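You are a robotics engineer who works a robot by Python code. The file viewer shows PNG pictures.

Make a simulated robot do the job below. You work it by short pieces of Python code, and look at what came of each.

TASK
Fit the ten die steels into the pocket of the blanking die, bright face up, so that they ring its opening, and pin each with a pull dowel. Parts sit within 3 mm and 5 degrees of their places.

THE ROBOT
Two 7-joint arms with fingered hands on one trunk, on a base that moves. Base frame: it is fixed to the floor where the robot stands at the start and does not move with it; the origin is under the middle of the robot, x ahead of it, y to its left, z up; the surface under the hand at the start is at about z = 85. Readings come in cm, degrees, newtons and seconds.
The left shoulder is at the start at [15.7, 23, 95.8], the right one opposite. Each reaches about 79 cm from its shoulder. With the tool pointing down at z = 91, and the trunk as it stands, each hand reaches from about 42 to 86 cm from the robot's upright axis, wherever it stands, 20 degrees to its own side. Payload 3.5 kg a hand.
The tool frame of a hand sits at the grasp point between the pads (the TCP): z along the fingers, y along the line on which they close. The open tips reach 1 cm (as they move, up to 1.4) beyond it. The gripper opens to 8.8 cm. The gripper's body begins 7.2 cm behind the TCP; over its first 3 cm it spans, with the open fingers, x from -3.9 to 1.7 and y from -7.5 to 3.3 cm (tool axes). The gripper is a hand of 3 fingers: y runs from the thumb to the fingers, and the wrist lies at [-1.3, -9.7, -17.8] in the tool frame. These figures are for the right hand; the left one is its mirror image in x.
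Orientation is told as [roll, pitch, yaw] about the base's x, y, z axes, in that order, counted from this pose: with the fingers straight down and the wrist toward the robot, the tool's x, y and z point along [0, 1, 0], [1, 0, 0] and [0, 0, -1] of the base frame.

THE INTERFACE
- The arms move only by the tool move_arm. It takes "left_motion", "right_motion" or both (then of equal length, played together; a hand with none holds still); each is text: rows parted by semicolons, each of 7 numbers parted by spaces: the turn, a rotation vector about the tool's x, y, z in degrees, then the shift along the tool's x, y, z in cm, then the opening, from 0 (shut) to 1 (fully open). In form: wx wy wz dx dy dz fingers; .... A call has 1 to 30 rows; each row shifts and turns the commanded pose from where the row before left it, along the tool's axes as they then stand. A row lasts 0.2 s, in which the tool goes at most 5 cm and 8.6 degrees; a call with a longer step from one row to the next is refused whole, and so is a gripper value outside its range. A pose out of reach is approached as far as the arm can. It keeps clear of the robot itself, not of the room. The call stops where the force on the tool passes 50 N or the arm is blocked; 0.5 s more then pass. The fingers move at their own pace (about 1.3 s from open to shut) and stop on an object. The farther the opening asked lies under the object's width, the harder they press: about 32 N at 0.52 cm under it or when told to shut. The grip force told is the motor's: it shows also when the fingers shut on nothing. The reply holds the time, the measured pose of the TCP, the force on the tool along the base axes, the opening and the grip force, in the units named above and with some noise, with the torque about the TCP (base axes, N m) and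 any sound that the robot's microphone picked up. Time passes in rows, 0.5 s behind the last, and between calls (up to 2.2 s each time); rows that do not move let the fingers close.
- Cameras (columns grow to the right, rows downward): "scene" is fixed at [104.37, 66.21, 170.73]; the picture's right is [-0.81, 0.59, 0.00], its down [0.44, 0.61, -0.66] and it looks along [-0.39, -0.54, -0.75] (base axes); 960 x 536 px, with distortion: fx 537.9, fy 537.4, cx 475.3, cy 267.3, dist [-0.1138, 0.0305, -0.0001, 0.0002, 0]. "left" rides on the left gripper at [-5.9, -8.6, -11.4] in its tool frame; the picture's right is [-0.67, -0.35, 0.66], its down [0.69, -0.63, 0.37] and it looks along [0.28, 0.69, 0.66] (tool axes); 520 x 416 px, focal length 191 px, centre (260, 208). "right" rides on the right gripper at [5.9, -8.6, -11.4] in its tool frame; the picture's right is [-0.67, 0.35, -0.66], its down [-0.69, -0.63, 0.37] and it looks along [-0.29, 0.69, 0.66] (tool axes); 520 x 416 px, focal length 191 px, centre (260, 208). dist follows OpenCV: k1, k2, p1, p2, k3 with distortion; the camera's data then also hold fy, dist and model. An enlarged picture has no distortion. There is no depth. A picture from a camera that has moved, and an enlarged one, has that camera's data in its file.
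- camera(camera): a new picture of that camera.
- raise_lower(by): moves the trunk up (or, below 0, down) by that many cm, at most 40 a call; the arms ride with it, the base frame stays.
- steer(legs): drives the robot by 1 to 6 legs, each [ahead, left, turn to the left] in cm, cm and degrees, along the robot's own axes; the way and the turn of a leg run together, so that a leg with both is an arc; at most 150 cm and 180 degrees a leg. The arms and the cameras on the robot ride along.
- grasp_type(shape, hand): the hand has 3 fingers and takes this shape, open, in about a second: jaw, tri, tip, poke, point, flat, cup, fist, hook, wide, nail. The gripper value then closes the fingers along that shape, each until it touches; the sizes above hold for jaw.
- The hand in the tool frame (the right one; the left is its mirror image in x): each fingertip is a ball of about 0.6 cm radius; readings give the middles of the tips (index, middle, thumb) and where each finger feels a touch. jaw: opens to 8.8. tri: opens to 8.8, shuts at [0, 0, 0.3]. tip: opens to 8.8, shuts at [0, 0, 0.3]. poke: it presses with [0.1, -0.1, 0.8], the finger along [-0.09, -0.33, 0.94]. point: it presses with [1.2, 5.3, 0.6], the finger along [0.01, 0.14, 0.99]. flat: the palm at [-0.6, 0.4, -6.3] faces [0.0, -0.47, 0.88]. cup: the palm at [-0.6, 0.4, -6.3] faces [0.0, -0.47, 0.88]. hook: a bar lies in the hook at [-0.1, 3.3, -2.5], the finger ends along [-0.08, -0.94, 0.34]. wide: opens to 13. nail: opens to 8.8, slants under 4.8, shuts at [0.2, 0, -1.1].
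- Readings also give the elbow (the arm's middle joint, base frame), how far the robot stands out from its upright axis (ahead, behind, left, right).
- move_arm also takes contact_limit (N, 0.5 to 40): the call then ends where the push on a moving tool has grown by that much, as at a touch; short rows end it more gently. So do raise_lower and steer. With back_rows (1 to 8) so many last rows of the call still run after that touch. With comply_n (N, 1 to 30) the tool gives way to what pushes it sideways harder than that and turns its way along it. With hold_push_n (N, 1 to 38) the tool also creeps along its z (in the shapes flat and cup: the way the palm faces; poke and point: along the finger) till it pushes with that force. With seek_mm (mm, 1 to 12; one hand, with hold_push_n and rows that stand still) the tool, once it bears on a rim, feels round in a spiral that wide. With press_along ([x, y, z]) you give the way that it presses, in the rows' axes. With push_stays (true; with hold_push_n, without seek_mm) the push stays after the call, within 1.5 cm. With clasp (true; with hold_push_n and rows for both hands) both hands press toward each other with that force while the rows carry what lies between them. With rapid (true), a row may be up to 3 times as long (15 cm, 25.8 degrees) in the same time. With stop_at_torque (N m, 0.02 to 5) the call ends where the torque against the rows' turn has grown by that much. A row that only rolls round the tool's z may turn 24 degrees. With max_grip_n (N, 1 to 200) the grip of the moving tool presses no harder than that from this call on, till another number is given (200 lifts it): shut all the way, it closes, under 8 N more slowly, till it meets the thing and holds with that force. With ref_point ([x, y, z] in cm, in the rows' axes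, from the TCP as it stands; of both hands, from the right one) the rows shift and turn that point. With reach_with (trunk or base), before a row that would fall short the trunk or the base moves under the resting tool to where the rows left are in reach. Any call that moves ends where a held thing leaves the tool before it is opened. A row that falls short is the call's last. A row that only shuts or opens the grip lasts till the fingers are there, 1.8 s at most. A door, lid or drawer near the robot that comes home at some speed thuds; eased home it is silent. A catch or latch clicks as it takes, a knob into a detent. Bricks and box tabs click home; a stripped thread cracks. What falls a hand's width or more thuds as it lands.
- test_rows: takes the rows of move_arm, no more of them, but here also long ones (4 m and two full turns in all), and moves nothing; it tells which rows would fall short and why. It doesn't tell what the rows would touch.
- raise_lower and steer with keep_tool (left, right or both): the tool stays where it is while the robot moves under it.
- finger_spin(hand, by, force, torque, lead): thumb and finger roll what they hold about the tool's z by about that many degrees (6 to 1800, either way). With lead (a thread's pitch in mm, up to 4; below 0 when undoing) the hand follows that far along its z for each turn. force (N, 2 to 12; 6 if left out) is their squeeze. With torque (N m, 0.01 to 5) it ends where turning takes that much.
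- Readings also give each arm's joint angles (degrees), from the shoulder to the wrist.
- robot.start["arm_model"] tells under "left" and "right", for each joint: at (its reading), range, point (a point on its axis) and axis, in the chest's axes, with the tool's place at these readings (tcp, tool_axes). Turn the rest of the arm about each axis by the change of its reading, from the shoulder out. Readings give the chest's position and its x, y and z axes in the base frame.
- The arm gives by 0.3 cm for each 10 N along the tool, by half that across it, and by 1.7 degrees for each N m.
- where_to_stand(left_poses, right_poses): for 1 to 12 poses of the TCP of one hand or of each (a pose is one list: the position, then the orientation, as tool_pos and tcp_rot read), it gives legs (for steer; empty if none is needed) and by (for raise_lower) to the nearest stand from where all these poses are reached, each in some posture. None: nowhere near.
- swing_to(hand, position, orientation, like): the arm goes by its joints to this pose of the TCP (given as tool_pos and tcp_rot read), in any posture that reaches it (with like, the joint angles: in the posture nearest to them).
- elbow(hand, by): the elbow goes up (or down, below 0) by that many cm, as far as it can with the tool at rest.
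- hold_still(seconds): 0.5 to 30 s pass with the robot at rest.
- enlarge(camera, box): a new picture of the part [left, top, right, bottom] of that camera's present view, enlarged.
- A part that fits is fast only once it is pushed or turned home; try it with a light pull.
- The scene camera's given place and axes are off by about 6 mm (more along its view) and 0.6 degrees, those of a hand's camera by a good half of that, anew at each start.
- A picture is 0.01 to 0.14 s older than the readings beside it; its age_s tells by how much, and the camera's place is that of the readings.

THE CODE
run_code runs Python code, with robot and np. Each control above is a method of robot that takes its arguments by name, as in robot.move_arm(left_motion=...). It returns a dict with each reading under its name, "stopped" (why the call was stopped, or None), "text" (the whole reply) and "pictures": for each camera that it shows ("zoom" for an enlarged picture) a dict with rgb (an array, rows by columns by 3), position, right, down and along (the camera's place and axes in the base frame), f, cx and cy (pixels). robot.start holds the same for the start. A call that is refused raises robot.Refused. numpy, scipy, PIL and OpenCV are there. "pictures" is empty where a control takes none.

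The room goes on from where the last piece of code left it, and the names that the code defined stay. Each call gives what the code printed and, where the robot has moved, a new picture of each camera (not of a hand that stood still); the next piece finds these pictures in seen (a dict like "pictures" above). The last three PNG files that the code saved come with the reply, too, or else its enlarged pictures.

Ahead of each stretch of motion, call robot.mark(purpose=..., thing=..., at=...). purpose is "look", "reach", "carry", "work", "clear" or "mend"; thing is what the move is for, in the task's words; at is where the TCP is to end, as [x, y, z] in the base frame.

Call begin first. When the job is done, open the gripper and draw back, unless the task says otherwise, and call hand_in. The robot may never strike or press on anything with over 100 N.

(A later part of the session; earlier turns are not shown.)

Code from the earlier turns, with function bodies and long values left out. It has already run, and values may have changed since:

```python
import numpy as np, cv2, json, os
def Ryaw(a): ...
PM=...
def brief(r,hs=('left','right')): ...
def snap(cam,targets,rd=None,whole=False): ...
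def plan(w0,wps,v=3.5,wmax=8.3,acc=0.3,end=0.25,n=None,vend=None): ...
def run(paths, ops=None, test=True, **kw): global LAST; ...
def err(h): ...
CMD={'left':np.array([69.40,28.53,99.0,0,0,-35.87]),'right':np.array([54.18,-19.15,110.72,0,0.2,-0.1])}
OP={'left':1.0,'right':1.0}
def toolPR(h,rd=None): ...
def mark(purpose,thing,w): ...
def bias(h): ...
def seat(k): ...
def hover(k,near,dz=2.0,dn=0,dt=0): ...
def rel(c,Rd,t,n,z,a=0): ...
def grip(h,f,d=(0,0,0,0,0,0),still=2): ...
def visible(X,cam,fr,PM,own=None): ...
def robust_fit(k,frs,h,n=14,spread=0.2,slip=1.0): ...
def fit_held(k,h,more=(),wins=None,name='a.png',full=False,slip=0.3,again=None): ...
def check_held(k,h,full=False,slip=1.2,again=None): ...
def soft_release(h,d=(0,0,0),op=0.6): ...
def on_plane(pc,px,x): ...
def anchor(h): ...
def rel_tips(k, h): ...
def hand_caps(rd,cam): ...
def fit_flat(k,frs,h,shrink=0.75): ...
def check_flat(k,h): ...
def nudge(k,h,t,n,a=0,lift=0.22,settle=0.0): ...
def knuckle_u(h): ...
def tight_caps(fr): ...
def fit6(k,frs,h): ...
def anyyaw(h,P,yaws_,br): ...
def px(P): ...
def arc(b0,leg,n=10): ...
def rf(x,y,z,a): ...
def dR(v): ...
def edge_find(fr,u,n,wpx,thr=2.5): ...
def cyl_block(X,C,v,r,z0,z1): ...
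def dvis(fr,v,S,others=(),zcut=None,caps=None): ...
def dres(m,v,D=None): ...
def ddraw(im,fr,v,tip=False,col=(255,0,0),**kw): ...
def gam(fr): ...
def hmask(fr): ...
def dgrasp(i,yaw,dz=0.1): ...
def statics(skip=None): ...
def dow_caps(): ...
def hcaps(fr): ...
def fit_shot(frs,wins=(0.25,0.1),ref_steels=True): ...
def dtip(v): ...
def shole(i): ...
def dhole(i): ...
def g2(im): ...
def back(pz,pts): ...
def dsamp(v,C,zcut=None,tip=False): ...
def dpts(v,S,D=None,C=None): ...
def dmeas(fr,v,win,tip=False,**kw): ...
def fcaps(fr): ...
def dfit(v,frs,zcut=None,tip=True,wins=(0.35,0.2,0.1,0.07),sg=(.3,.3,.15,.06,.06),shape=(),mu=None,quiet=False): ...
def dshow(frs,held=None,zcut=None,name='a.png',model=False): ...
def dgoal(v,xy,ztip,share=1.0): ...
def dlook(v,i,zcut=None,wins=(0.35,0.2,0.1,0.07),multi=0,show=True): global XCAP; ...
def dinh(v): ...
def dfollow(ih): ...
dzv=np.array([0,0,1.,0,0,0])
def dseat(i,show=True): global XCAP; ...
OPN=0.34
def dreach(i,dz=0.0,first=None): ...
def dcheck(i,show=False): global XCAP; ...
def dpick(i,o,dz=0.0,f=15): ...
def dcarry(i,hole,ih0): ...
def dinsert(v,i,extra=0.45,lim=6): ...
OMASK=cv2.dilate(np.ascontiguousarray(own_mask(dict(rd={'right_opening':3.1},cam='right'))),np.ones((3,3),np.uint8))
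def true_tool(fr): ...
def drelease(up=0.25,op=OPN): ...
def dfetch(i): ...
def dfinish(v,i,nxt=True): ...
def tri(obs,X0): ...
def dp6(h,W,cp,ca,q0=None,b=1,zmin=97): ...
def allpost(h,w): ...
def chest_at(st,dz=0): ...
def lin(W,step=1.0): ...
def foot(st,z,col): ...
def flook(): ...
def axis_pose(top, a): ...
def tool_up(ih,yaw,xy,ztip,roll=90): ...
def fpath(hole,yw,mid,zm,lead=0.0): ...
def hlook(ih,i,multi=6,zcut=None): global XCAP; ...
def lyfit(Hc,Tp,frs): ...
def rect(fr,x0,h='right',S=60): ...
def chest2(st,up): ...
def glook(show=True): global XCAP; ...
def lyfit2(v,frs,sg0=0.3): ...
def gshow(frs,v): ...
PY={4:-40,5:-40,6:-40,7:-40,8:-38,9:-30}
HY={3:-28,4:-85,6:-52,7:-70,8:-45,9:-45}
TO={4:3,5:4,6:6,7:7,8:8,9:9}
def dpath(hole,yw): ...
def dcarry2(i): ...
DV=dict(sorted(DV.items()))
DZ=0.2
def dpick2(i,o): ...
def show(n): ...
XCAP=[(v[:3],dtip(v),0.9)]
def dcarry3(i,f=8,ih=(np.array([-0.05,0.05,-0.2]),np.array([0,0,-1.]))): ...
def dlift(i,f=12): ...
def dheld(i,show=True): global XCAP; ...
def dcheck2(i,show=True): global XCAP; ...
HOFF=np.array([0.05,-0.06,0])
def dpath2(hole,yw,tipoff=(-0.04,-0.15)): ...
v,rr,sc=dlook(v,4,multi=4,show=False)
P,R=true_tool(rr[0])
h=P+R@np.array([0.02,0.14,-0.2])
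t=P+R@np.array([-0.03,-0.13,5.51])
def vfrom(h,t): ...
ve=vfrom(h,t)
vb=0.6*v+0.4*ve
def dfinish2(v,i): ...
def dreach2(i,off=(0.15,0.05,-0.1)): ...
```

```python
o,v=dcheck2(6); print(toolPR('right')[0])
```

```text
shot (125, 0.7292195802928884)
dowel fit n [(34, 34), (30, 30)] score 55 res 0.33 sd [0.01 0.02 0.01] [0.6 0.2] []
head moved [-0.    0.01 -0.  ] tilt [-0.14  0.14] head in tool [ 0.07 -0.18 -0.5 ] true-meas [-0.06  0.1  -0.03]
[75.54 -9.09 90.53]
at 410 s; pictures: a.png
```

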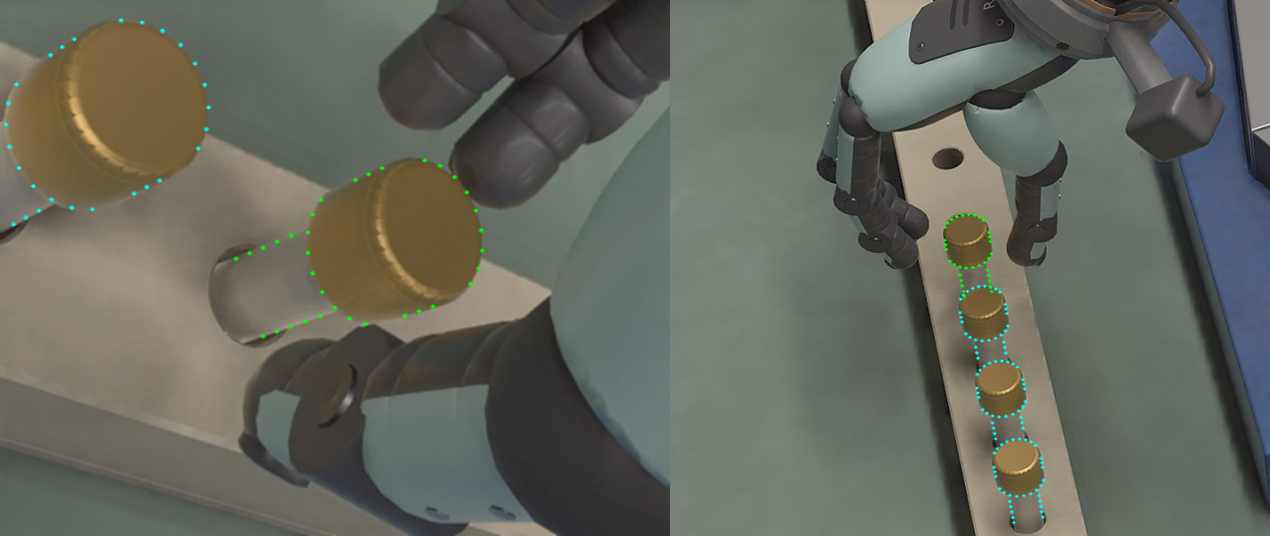

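```python
def dpick3(i,o):
    d=Ryaw(CMD['right'][5])@(o-HOFF-[0,0,-DZ]); d=np.r_[d,0,0,0] if np.linalg.norm(d)>0.08 else np.zeros(6); print('shift',d[:3])
    r=grip('right',12,d); brief(r,['right']); t=r['right_fingertips']
    ok=r['right_opening']>0.4 and all(x is not None for x in r['right_touch']) and -0.6<t[1][1]-t[0][1]<0.15; print('even',ok)
    if not ok: return None
    if not dlift(i): print('lift?'); return None
    DV.pop(i); return dheld(i)
v=dpick3(6,o)
```

```text
shift [-0.07  0.09  0.3 ]
t 412.2 stopped None {}
right [75.39, -8.84, 90.85] [-0.2, 0.0, -40.1] F [-0.3, 0.5, 0.5] T [0.01, -0.01, 0.03] open 0.57 grip 8.7 
   q [99.4, 27.3, -108.5, 43.7, -106.0, 50.9, -137.5] tips [[0.49, 1.06, 0.37], [-1.04, 0.88, 0.25], [-0.12, -1.14, 0.34]]
   left_mean force [0.21, 0.01, 0.08]
   right_mean force [0.22, -0.1, 0.53]
   right_touch [[0.31, 0.76, 0.33], [-0.69, 0.64, 0.28], [-0.01, -0.64, 0.31]]
   right joints allow a turn about the tool's z of [20.0, -20.0]
even True
t 413.8 stopped None {}
right [75.58, -8.79, 93.89] [-0.2, 0.0, -40.1] F [0.2, 0.4, -0.3] T [0.02, 0.02, 0.01] open 0.65 grip 11.9 
   q [102.5, 29.0, -108.2, 45.6, -105.0, 53.5, -139.3] tips [[0.65, 0.99, 0.44], [-0.98, 0.83, 0.3], [-0.03, -1.12, 0.17]]
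   right_touch [[0.37, 0.8, 0.39], [-0.6, 0.51, 0.28], [0.01, -0.73, 0.35]]
   right joints allow a turn about the tool's z of [30.0, -20.0]
(100, 0.6178387569619297)
[70, 70, 70, 70, 27]
in hand head [-0.04  0.14 -0.12] tip [-0.03 -0.15  5.59] tilt [1.81 2.33]
at 414 s; pictures: scene, right, a.png
```

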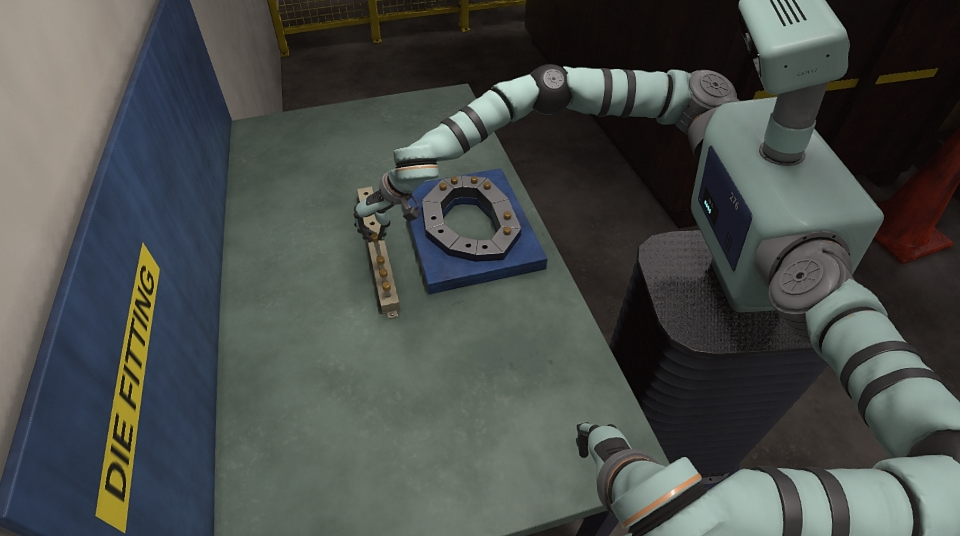

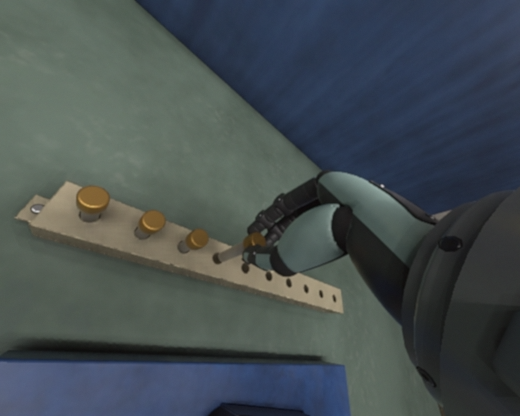

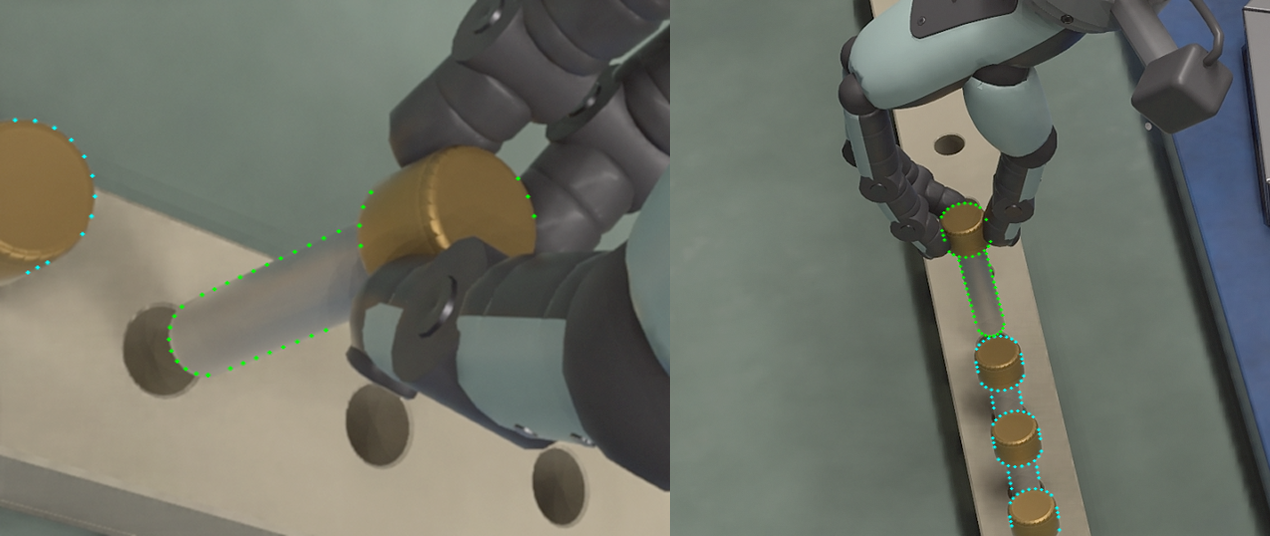

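```python
ih6=dinh(v); v=dcarry3(6,ih=ih6); ve=dfollow(ih6); print('by earlier in-hand',dtip(ve)-shole(6))
```

```text
t 417.8 stopped None {}
right [57.01, 3.73, 96.82] [0.0, 0.2, -52.2] F [-0.8, 0.4, -0.5] T [0.04, 0.01, 0.0] open 0.78 grip 8.4 
   q [123.8, 49.3, -118.4, 116.5, -133.6, 74.7, -82.2] tips [[0.65, 0.99, 0.44], [-0.94, 0.81, 0.29], [-0.03, -1.12, 0.17]]
   right_touch [[0.39, 0.8, 0.41], [-0.55, 0.61, 0.31], [-0.01, -0.69, 0.34]]
   right joints allow a turn about the tool's z of [280.0, -60.0]
right meas-cmd [-0.11  0.03 -0.28  0.    0.2  -0.2 ]
[72, 72, 72, 72, 72, 72]
dowel fit n [(35, 35), (54, 55)] score 72 res 0.50 sd [0.01 0.01 0.01] [0.13 0.13] []
shot (741, 0.6924919896853933) tool true-meas [ 0.02 -0.03 -0.02] in hand: head [-0.02  0.14 -0.12] tip [ 0.03 -0.2   5.59]
tilt [3.16 1.92] tip off steel hole [-0.15  0.12  0.93] off die hole [-0.15  0.13] head off [ 0.04 -0.19] gap under head 5.49
by earlier in-hand [-0.27  0.03  0.95]
at 418 s; pictures: scene, right, a.png
```

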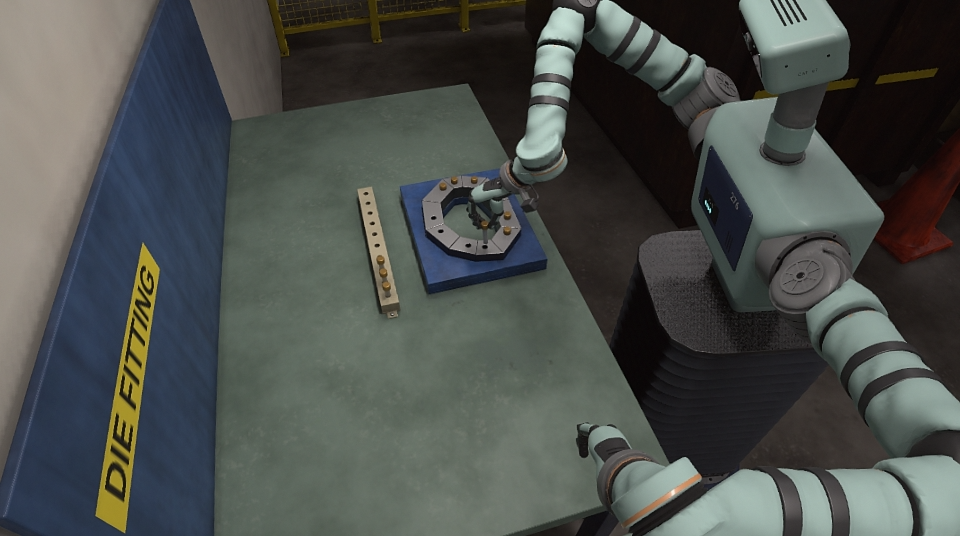

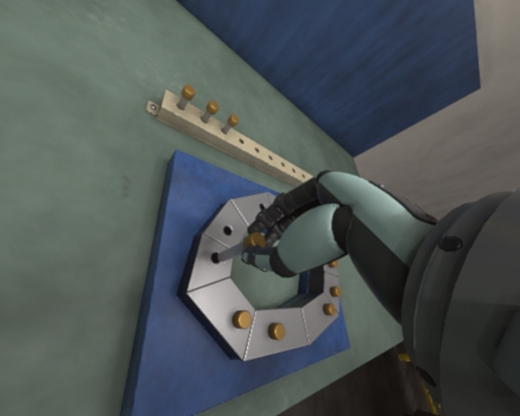

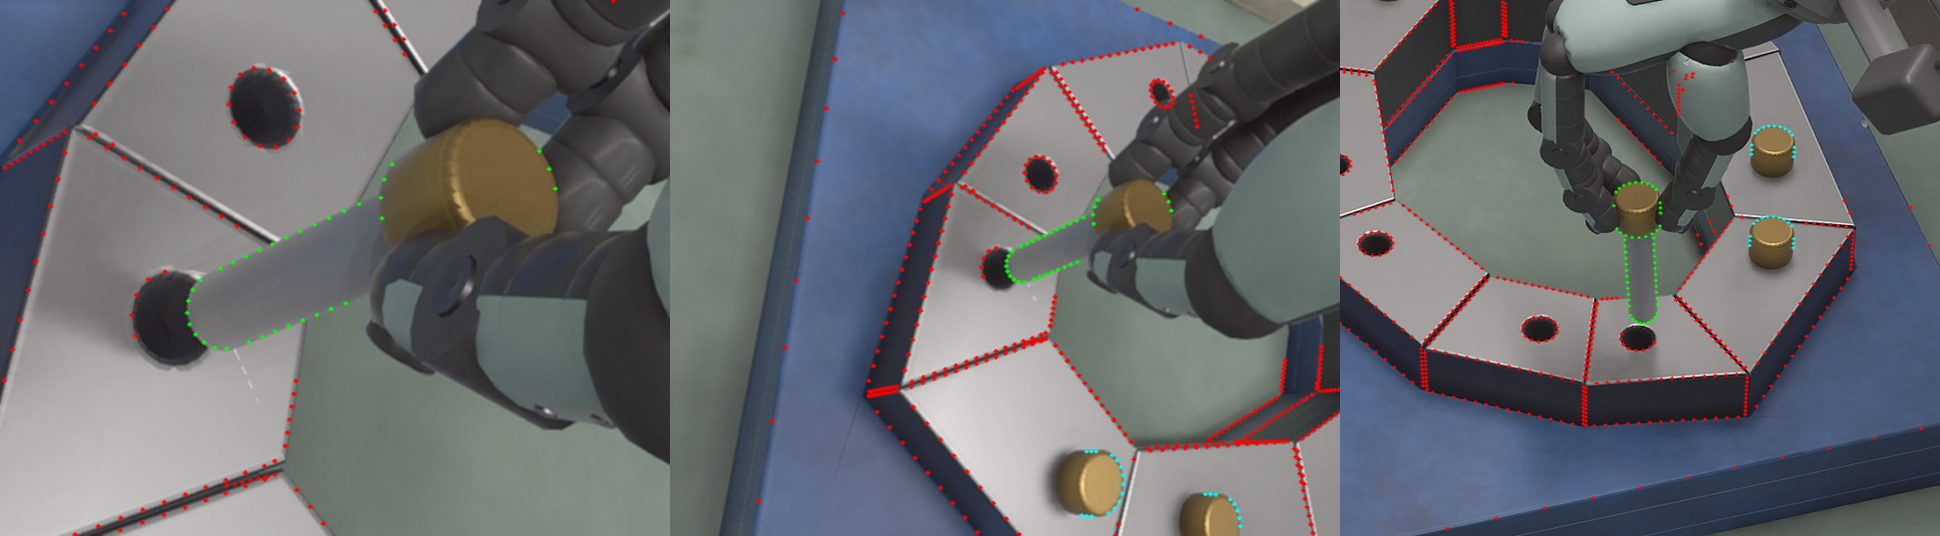

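```python
dfinish2(v,6)
```

```text
t 421.6 stopped None {}
right [56.96, 3.95, 91.53] [-0.6, -3.7, -52.2] F [-0.1, -0.1, 4.0] T [0.02, 0.05, 0.02] open 0.7 grip 8.2 
   q [118.2, 43.1, -121.8, 116.4, -145.9, 77.0, -71.7] tips [[0.65, 0.99, 0.44], [-0.94, 0.81, 0.29], [-0.19, -1.1, 0.32]]
   left_mean force [0.1, -0.38, 0.55]
   right_mean force [0.18, -0.17, 3.78]
   right_touch [[0.43, 0.9, 0.4], [-0.54, 0.63, 0.28], [0.1, -1.05, 0.56]]
   right joints allow a turn about the tool's z of [300.0, -220.0]
right meas-cmd [-0.11  0.06  0.03 -0.17 -0.03 -0.21]
gap under head by the arm 0.15
t 422.5 stopped None {}
right [57.1, 3.99, 91.54] [-0.6, -3.7, -52.1] F [0.3, 0.4, 1.0] T [-0.02, -0.03, 0.02] open 1.38 grip 0.1 
   q [118.3, 43.2, -121.8, 116.3, -145.8, 77.0, -71.8] tips [[0.53, 1.42, 0.39], [-0.99, 1.21, 0.3], [-0.13, -1.56, 0.27]]
   right joints allow a turn about the tool's z of [300.0, -220.0]
bias [ 0.03  0.1  -0.26 -0.17 -0.03 -0.11]
dowel fit n [(24, 24), (24, 24)] score 43 res 0.26 sd [0.01 0.01 0.01] [0.29 0.29] []
dowel 6 head off steel hole [ 0.02 -0.02] off die hole [ 0.02 -0.01] gap under head 0.02
at 423 s; pictures: scene, right, a.png
```

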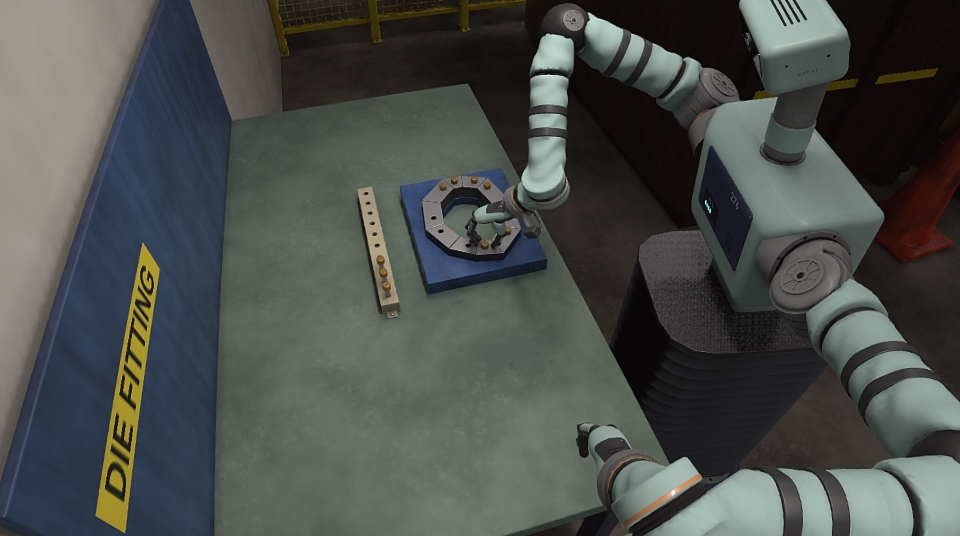

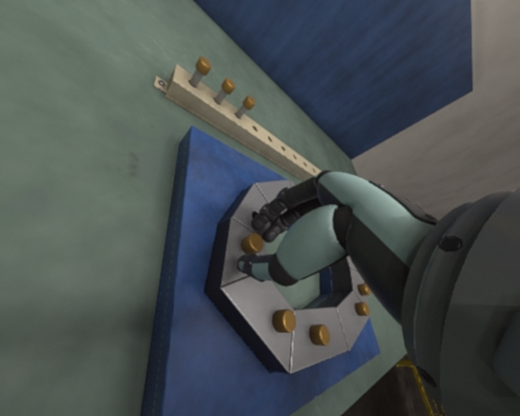

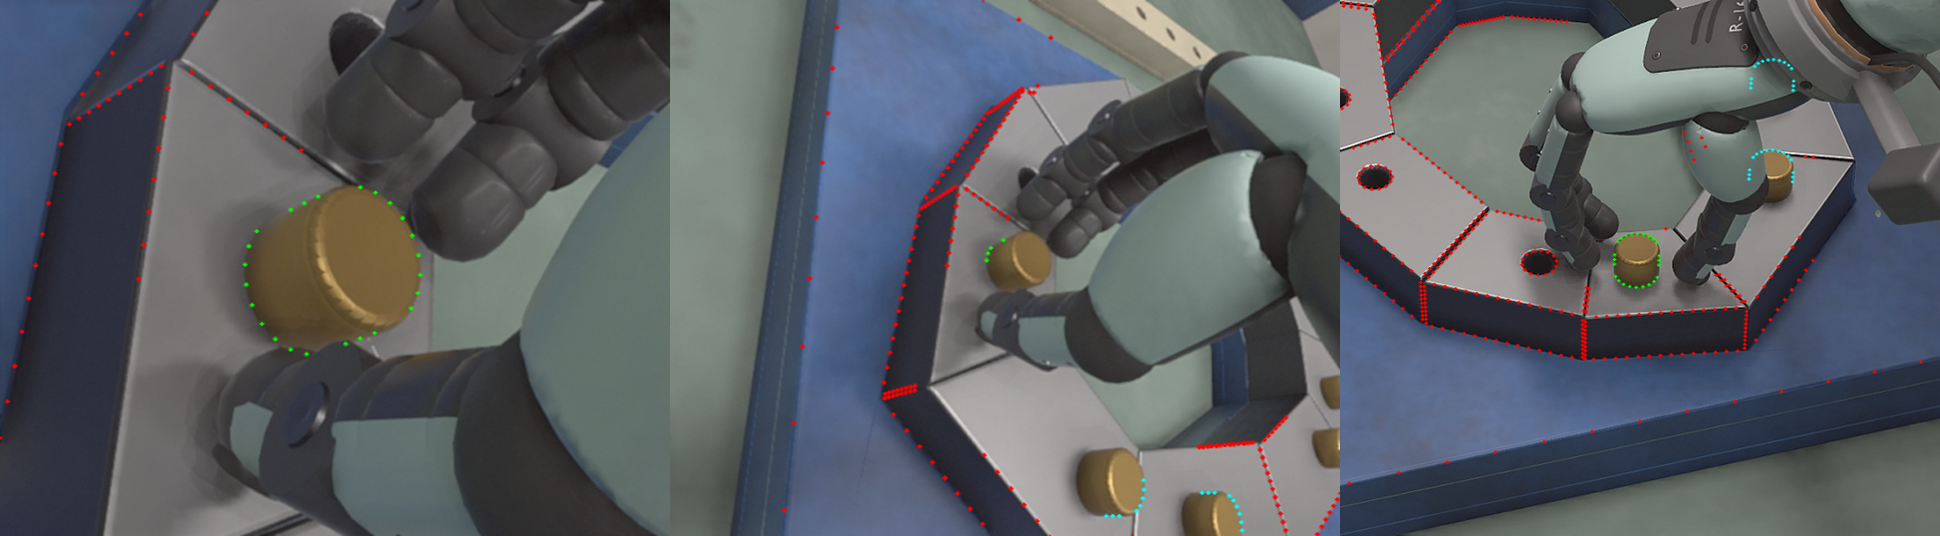

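```python
r=dreach2(7,off=(0.0,0.1,0.05))
```

```text
t 426.2 stopped None {}
right [76.54, -5.45, 90.95] [-0.2, -0.3, -39.9] F [0.6, 0.5, -0.1] T [0.05, 0.03, -0.01] open 3.19 grip 0.1 
   q [101.0, 24.1, -109.3, 44.7, -107.8, 52.6, -133.2] tips [[0.49, 2.11, 0.27], [-0.94, 2.09, 0.34], [0.01, -2.24, 0.2]]
   right joints allow a turn about the tool's z of [20.0, -20.0]
right meas-cmd [-0.09 -0.03  0.1  -0.2  -0.3   0.1 ]
at 426 s; pictures: scene, right
```

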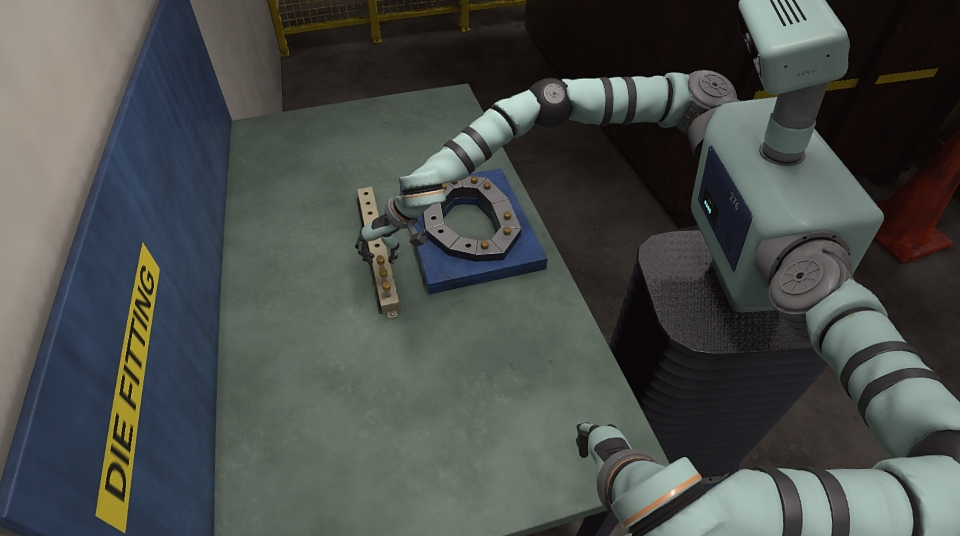

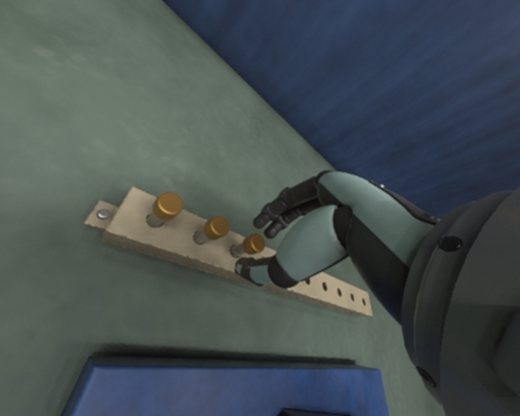

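```python
o,v=dcheck2(7); print(toolPR('right')[0])
```

```text
shot (94, 0.7130260331417992)
dowel fit n [(34, 34), (30, 30)] score 55 res 0.35 sd [0.01 0.02 0.01] [0.63 0.21] []
head moved [-0.01 -0.02 -0.02] tilt [-0.25  0.24] head in tool [-0.12  0.1   0.05] true-meas [0.07 0.15 0.08]
[76.54 -5.45 90.95]
at 426 s; pictures: a.png
```

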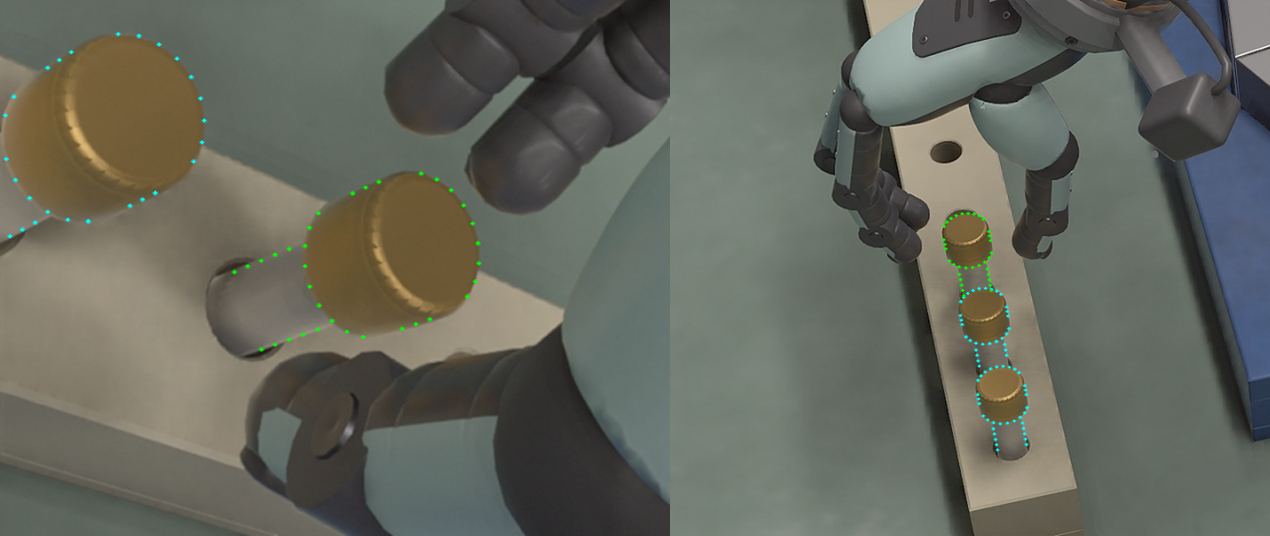

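```python
show('fit_shot'); show('true_tool'); show('snap'); show('toolPR')
def dcheck3(i,n=3):
    global XCAP
    XCAP=[]; out=[]
    cen_=np.r_[PM['H'].reshape(-1,2).mean(0),90]
    for k in range(n):
        j=[m for m in DV if m!=i]
        rr=snap('right',[(DV[i][:3]-[0,0,1.5],6),((DV[j[0]] if j else DV[i])[:3]-[0,0,1.5],13)])
        for fr in rr: fr['dmask']=OMASK
        q=fit_shot(rr); P,R=true_tool(rr[0]); o=R.T@(DV[i][:3]-P); print('shot',q,'head in tool',o,'P',P); out.append(o)
    return np.mean(out,0)
o3=dcheck3(7)
```

```text
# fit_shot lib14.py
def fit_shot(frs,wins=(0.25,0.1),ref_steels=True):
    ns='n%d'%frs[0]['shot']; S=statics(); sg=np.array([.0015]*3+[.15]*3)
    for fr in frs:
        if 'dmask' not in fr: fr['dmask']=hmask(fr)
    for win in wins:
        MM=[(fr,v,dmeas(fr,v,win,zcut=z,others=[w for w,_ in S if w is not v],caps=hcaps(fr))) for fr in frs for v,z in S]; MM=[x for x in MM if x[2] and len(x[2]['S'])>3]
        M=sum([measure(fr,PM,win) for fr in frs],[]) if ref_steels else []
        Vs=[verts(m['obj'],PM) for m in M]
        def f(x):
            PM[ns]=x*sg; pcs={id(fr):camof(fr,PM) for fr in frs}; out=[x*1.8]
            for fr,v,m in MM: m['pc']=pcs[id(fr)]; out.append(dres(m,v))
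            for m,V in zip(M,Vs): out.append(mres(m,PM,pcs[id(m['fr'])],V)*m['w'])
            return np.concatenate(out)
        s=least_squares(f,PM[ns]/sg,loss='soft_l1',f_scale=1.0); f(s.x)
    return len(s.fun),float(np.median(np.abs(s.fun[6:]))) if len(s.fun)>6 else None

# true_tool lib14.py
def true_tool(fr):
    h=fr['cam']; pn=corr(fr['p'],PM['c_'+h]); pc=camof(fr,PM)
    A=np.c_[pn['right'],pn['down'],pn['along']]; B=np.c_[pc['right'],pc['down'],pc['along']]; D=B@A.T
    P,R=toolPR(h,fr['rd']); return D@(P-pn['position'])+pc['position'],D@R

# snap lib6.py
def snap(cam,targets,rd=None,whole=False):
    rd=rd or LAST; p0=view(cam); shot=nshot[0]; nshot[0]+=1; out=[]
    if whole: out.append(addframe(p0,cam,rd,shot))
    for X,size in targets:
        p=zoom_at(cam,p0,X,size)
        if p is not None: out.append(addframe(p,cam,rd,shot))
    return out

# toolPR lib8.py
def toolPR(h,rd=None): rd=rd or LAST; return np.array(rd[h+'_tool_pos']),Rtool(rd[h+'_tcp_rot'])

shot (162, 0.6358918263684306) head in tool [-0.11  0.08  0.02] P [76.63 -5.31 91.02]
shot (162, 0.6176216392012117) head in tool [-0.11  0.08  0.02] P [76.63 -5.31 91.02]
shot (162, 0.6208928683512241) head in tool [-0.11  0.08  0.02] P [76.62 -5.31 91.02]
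at 426 s; pictures: 1125_zoom.png, 1127_zoom.png, 1128_zoom.png
```

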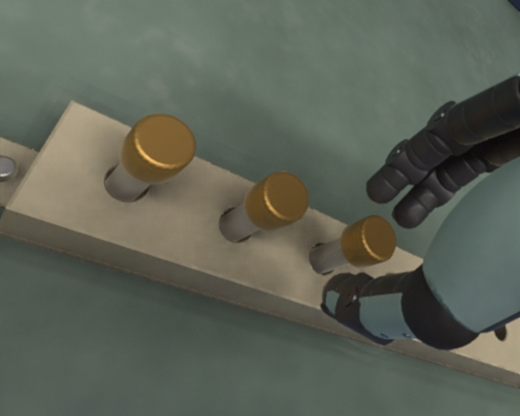

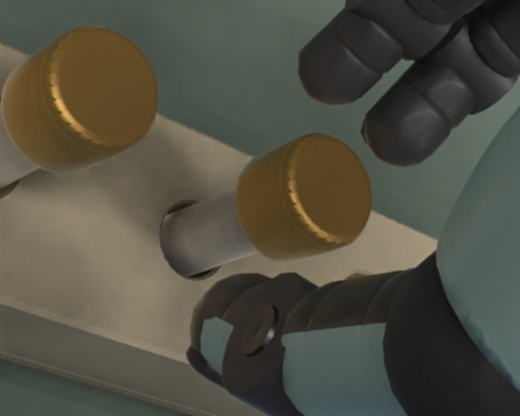

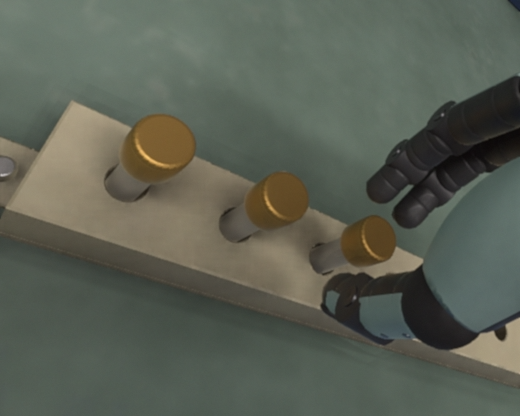

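```python
v=dpick3(7,o3)
```

```text
shift [ 0.01 -0.21 -0.22]
t 428.2 stopped None {}
right [76.61, -5.59, 90.67] [-0.2, -0.3, -39.9] F [-0.2, -0.1, 0.0] T [0.03, 0.0, 0.02] open 1.01 grip 8.3 
   q [100.5, 23.9, -109.2, 43.8, -107.5, 52.3, -134.0] tips [[0.55, 0.93, 0.29], [-1.0, 0.37, 0.18], [-0.05, -1.4, 0.25]]
   left_mean force [-0.16, 0.11, -0.1]
   right_mean force [0.25, 0.07, 0.08]
   right_touch [[0.47, 0.61, 0.34], [-0.52, 0.23, 0.22], [0.1, -0.8, 0.25]]
   right joints allow a turn about the tool's z of [20.0, -20.0]
even True
t 429.7 stopped None {}
right [76.63, -5.68, 93.77] [-0.2, -0.3, -39.9] F [1.2, -0.6, 0.3] T [0.01, 0.05, -0.04] open 0.77 grip 12.0 
   q [103.6, 25.8, -108.7, 45.8, -106.4, 54.9, -136.0] tips [[0.54, 0.93, 0.34], [-1.01, 0.34, 0.22], [0.06, -1.33, 0.28]]
   right_touch [[0.48, 0.64, 0.27], [-0.54, 0.16, 0.24], [0.05, -0.86, 0.23]]
   right joints allow a turn about the tool's z of [30.0, -20.0]
(72, 0.6449079395486931)
[72, 72, 72, 72, 41]
in hand head [ 0.14 -0.11 -0.17] tip [ 0.15 -0.25  5.55] tilt [0.76 1.03]
at 430 s; pictures: scene, right, a.png
```

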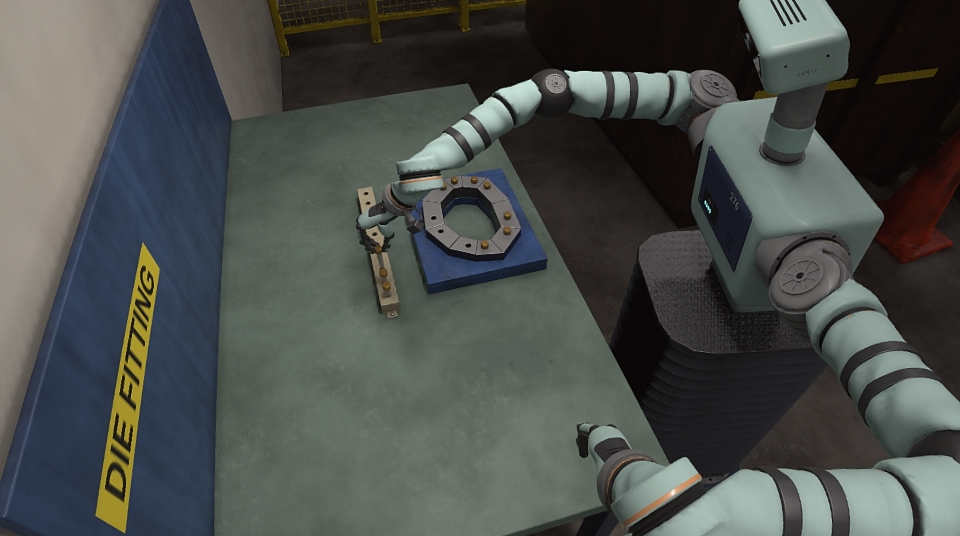

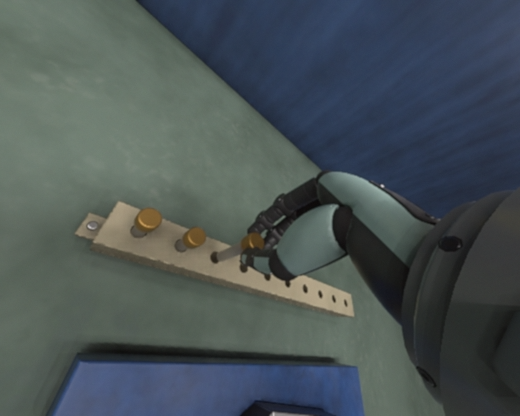

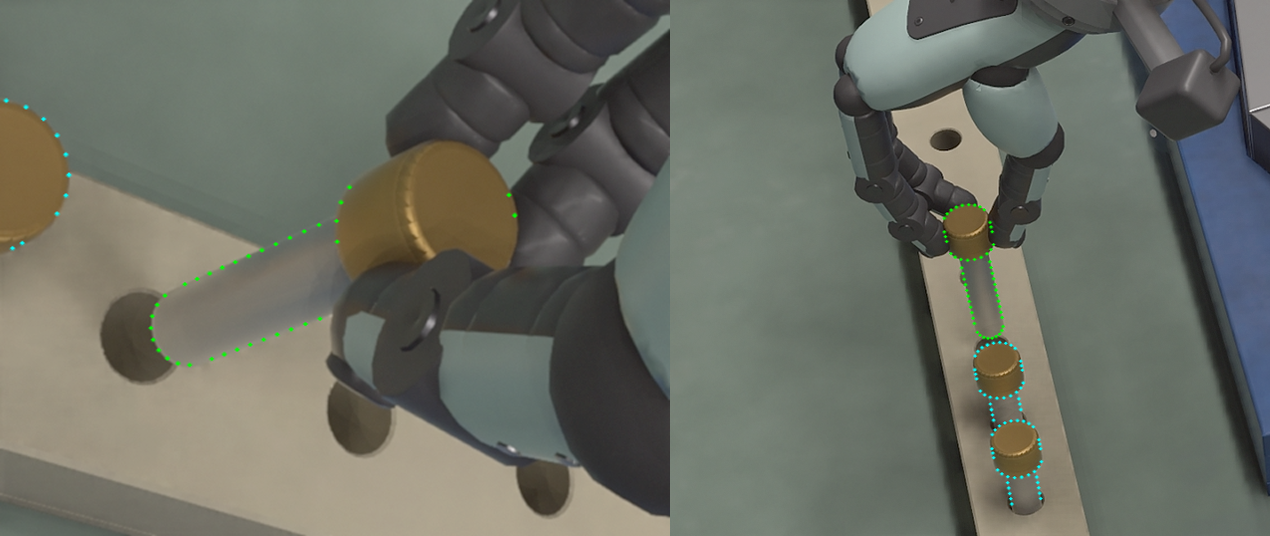

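```python
ih7=dinh(v); print(ih7)
def dcarry4(i,ih,f=8):
    hole=TO[i]; t=ih[0]-ih[1]*5.72; p=dpath2(hole,HY[hole],t[:2]); DV.pop(i,None); mark('carry','pull dowel',p[-1]-5.7*dzv)
    r=run({'right':np.vstack([p,p[-1:]])},max_grip_n=f); brief(r,['right']); err('right')
    if r['stopped']: return None
    v,rr,sc=dlook(dfollow(ih),hole,multi=5); print('by earlier in-hand',dtip(dfollow(ih))-shole(hole)); return v
v=dcarry4(7,ih7)
```

```text
(array([ 0.09, -0.08, -0.25]), array([-0.  ,  0.03, -1.  ]))
t 433.6 stopped None {}
right [59.45, 1.03, 97.0] [0.1, 0.0, -69.7] F [-0.1, 0.3, -1.2] T [-0.01, -0.01, -0.02] open 0.86 grip 7.7 
   q [123.9, 43.1, -120.0, 104.2, -124.8, 80.4, -78.8] tips [[0.49, 0.88, 0.47], [-0.89, 0.38, 0.38], [0.09, -1.39, 0.25]]
   right_touch [[0.52, 0.56, 0.26], [-0.54, 0.08, 0.35], [0.09, -1.03, 0.21]]
   right joints allow a turn about the tool's z of [270.0, -70.0]
right meas-cmd [-0.14 -0.16 -0.1   0.1   0.    0.3 ]
[75, 75, 75, 75, 75]
dowel fit n [(36, 36), (54, 55)] score 75 res 0.28 sd [0.01 0.01 0.02] [0.13 0.13] []
shot (802, 0.5858402593530059) tool true-meas [ 0.06 -0.06 -0.03] in hand: head [ 0.22 -0.15 -0.21] tip [ 0.17 -0.35  5.5 ]
tilt [1.72 1.12] tip off steel hole [-0.05 -0.05  1.19] off die hole [-0.09 -0.03] head off [ 0.06 -0.22] gap under head 5.75
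by earlier in-hand [-0.13 -0.12  1.25]
at 434 s; pictures: scene, right, a.png
```

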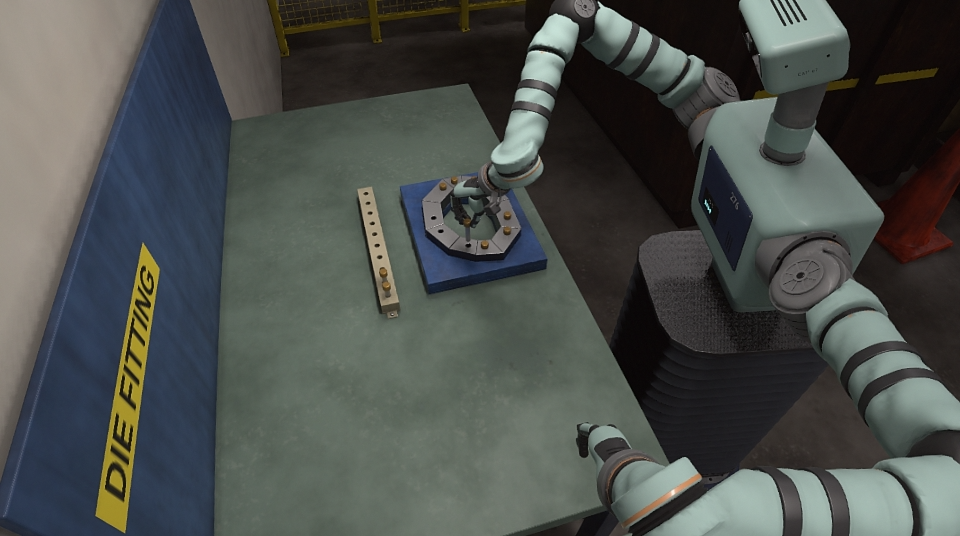

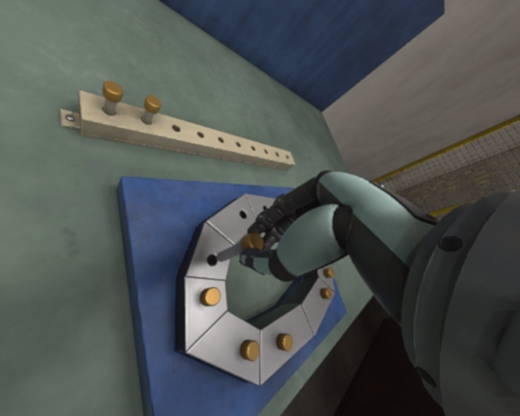

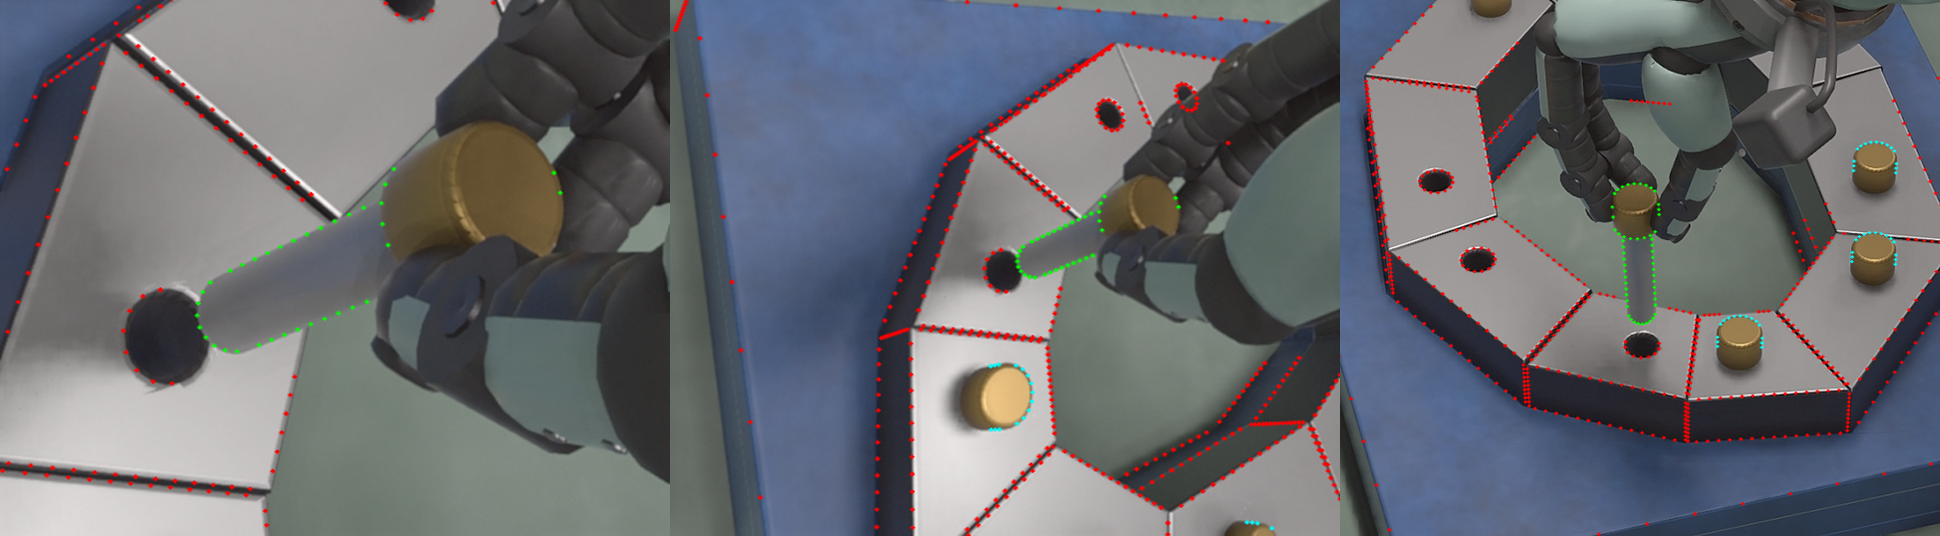

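```python
def dfinish2(v,i,op=OPN):
    gap,r=dinsert(v,i,extra=0.1,lim=6)
    if gap>0.5: print('not home'); return False
    r=drelease(0.4,op); b=bias('right'); print('bias',b); CMD['right']+=0.8*b
    dseat(i); return True
dfinish2(v,7,op=0.26)
```

```text
t 437.7 stopped None {}
right [59.45, 1.23, 91.46] [0.3, -2.0, -70.2] F [-1.7, 0.3, 4.2] T [0.02, 0.0, 0.03] open 0.73 grip 8.6 
   q [117.9, 38.1, -122.1, 102.9, -131.8, 79.2, -70.2] tips [[0.56, 0.92, 0.29], [-0.89, 0.38, 0.38], [0.09, -1.39, 0.25]]
   left_mean force [-0.2, 0.0, 0.2]
   right_mean force [-0.98, -0.64, 3.25]
   right_touch [[0.48, 0.45, 0.32], [-0.55, 0.12, 0.29], [0.2, -1.26, 0.41]]
   right joints allow a turn about the tool's z of [260.0, -90.0]
right meas-cmd [-0.12 -0.15  0.16 -0.17 -0.   -0.19]
gap under head by the arm 0.15
t 438.6 stopped None {}
right [59.66, 1.28, 91.6] [0.3, -2.1, -70.0] F [0.1, -0.1, 0.1] T [-0.01, -0.02, -0.01] open 1.44 grip 0.2 
   q [118.3, 38.1, -122.1, 103.1, -131.6, 79.5, -70.4] tips [[0.61, 1.29, 0.35], [-0.96, 0.8, 0.35], [0.01, -1.84, 0.22]]
   right joints allow a turn about the tool's z of [260.0, -90.0]
bias [ 0.09 -0.1  -0.1  -0.17 -0.1   0.01]
dowel fit n [(21, 24), (24, 24)] score 40 res 0.35 sd [0.01 0.02 0.02] [0.29 0.28] []
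dowel 7 head off steel hole [0.06 0.02] off die hole [0.02 0.04] gap under head 0.04
at 439 s; pictures: scene, right, a.png
```

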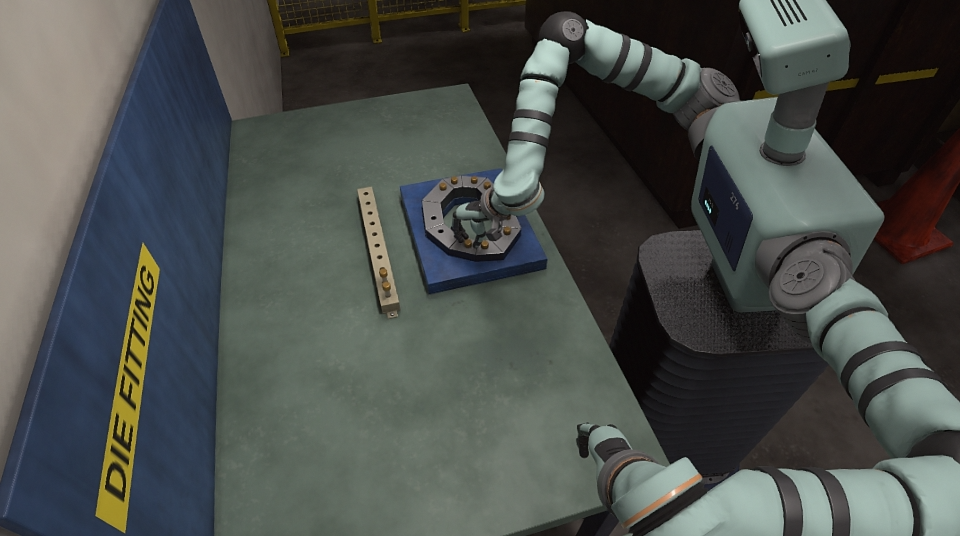

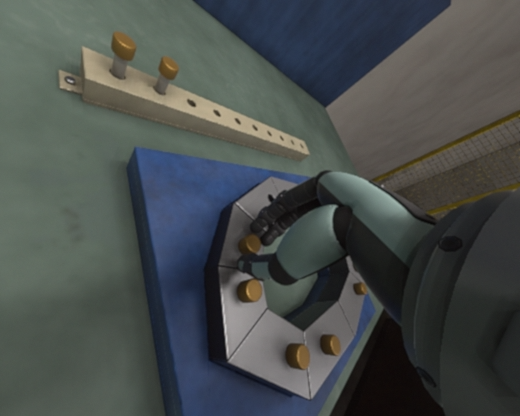

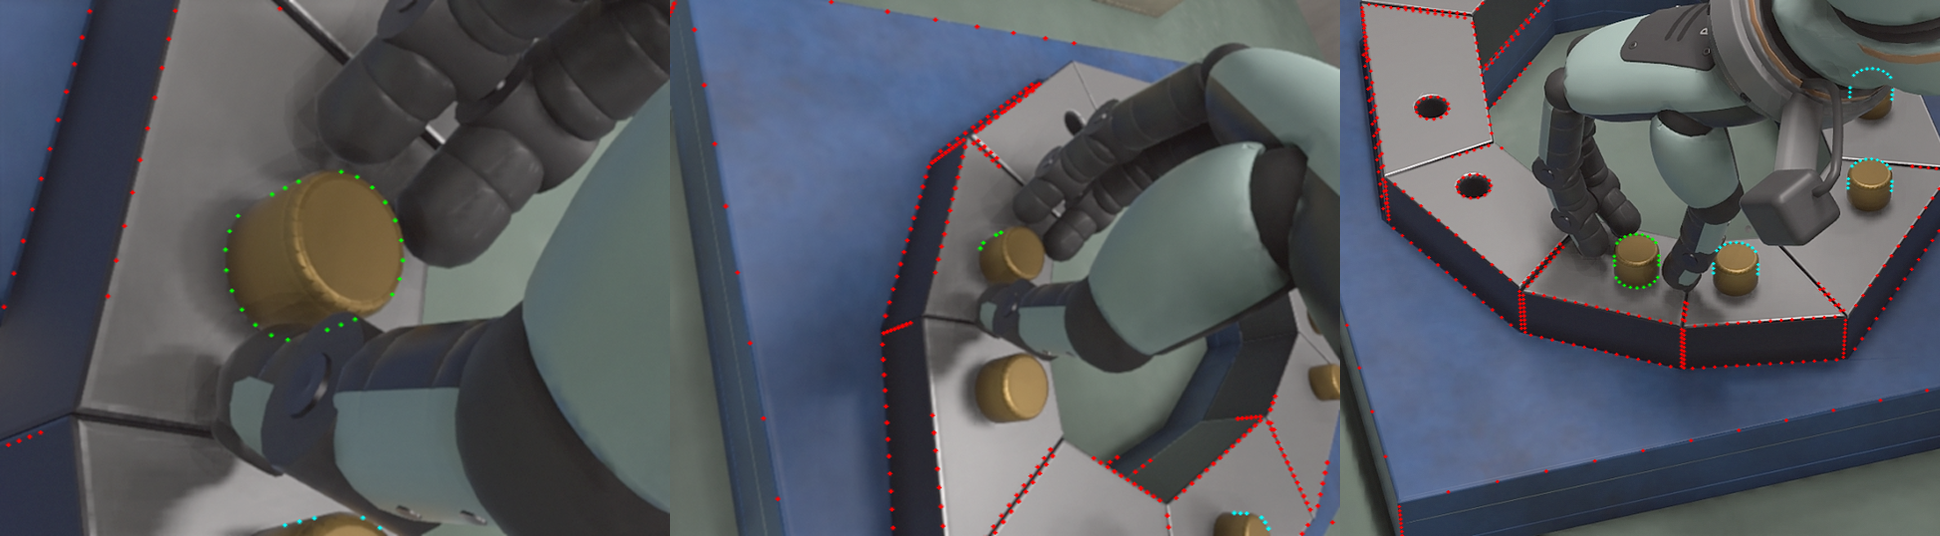

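```python
def dreach2(i,off=(0.15,0.05,-0.1)):
    c=CMD['right'].copy(); g=dgrasp(i,360+PY[i],DZ); g[:3]+=off; d=g[:2]-c[:2]; d/=np.linalg.norm(d); a=g[5]-c[5]
    w1=np.r_[c[:2],c[2]+1.5,c[3:]]; w2=np.r_[c[:2]+2.5*d,94.3,0,0,c[5]+0.12*a]; w3=np.r_[g[:2]-2.5*d,94.0,0,0,g[5]-0.08*a]; w4=np.r_[g[:2],92.4,0,0,g[5]]
    p=plan(c,[w1,w2,w3,w4,g],v=2.8,wmax=7.5,acc=0.3,end=0.22); mark('reach','pull dowel',g)
    r=run({'right':np.vstack([p,p[-1:]])},{'right':[OP['right']]*2+[OPN]}); brief(r,['right']); err('right'); return r
r=dreach2(8,off=(0.0,0.0,0.0))
```

```text
t 442.2 stopped None {}
right [77.91, -2.08, 90.89] [0.2, 0.0, -37.8] F [0.0, 0.4, 0.6] T [0.0, 0.0, -0.01] open 2.95 grip 0.0 
   q [101.5, 20.6, -109.1, 43.5, -107.5, 52.8, -133.0] tips [[0.61, 2.06, 0.3], [-0.86, 2.06, 0.3], [0.03, -2.2, 0.24]]
   right joints allow a turn about the tool's z of [20.0, -20.0]
right meas-cmd [0.05 0.05 0.09 0.2  0.   0.2 ]
at 442 s; pictures: scene, right
```

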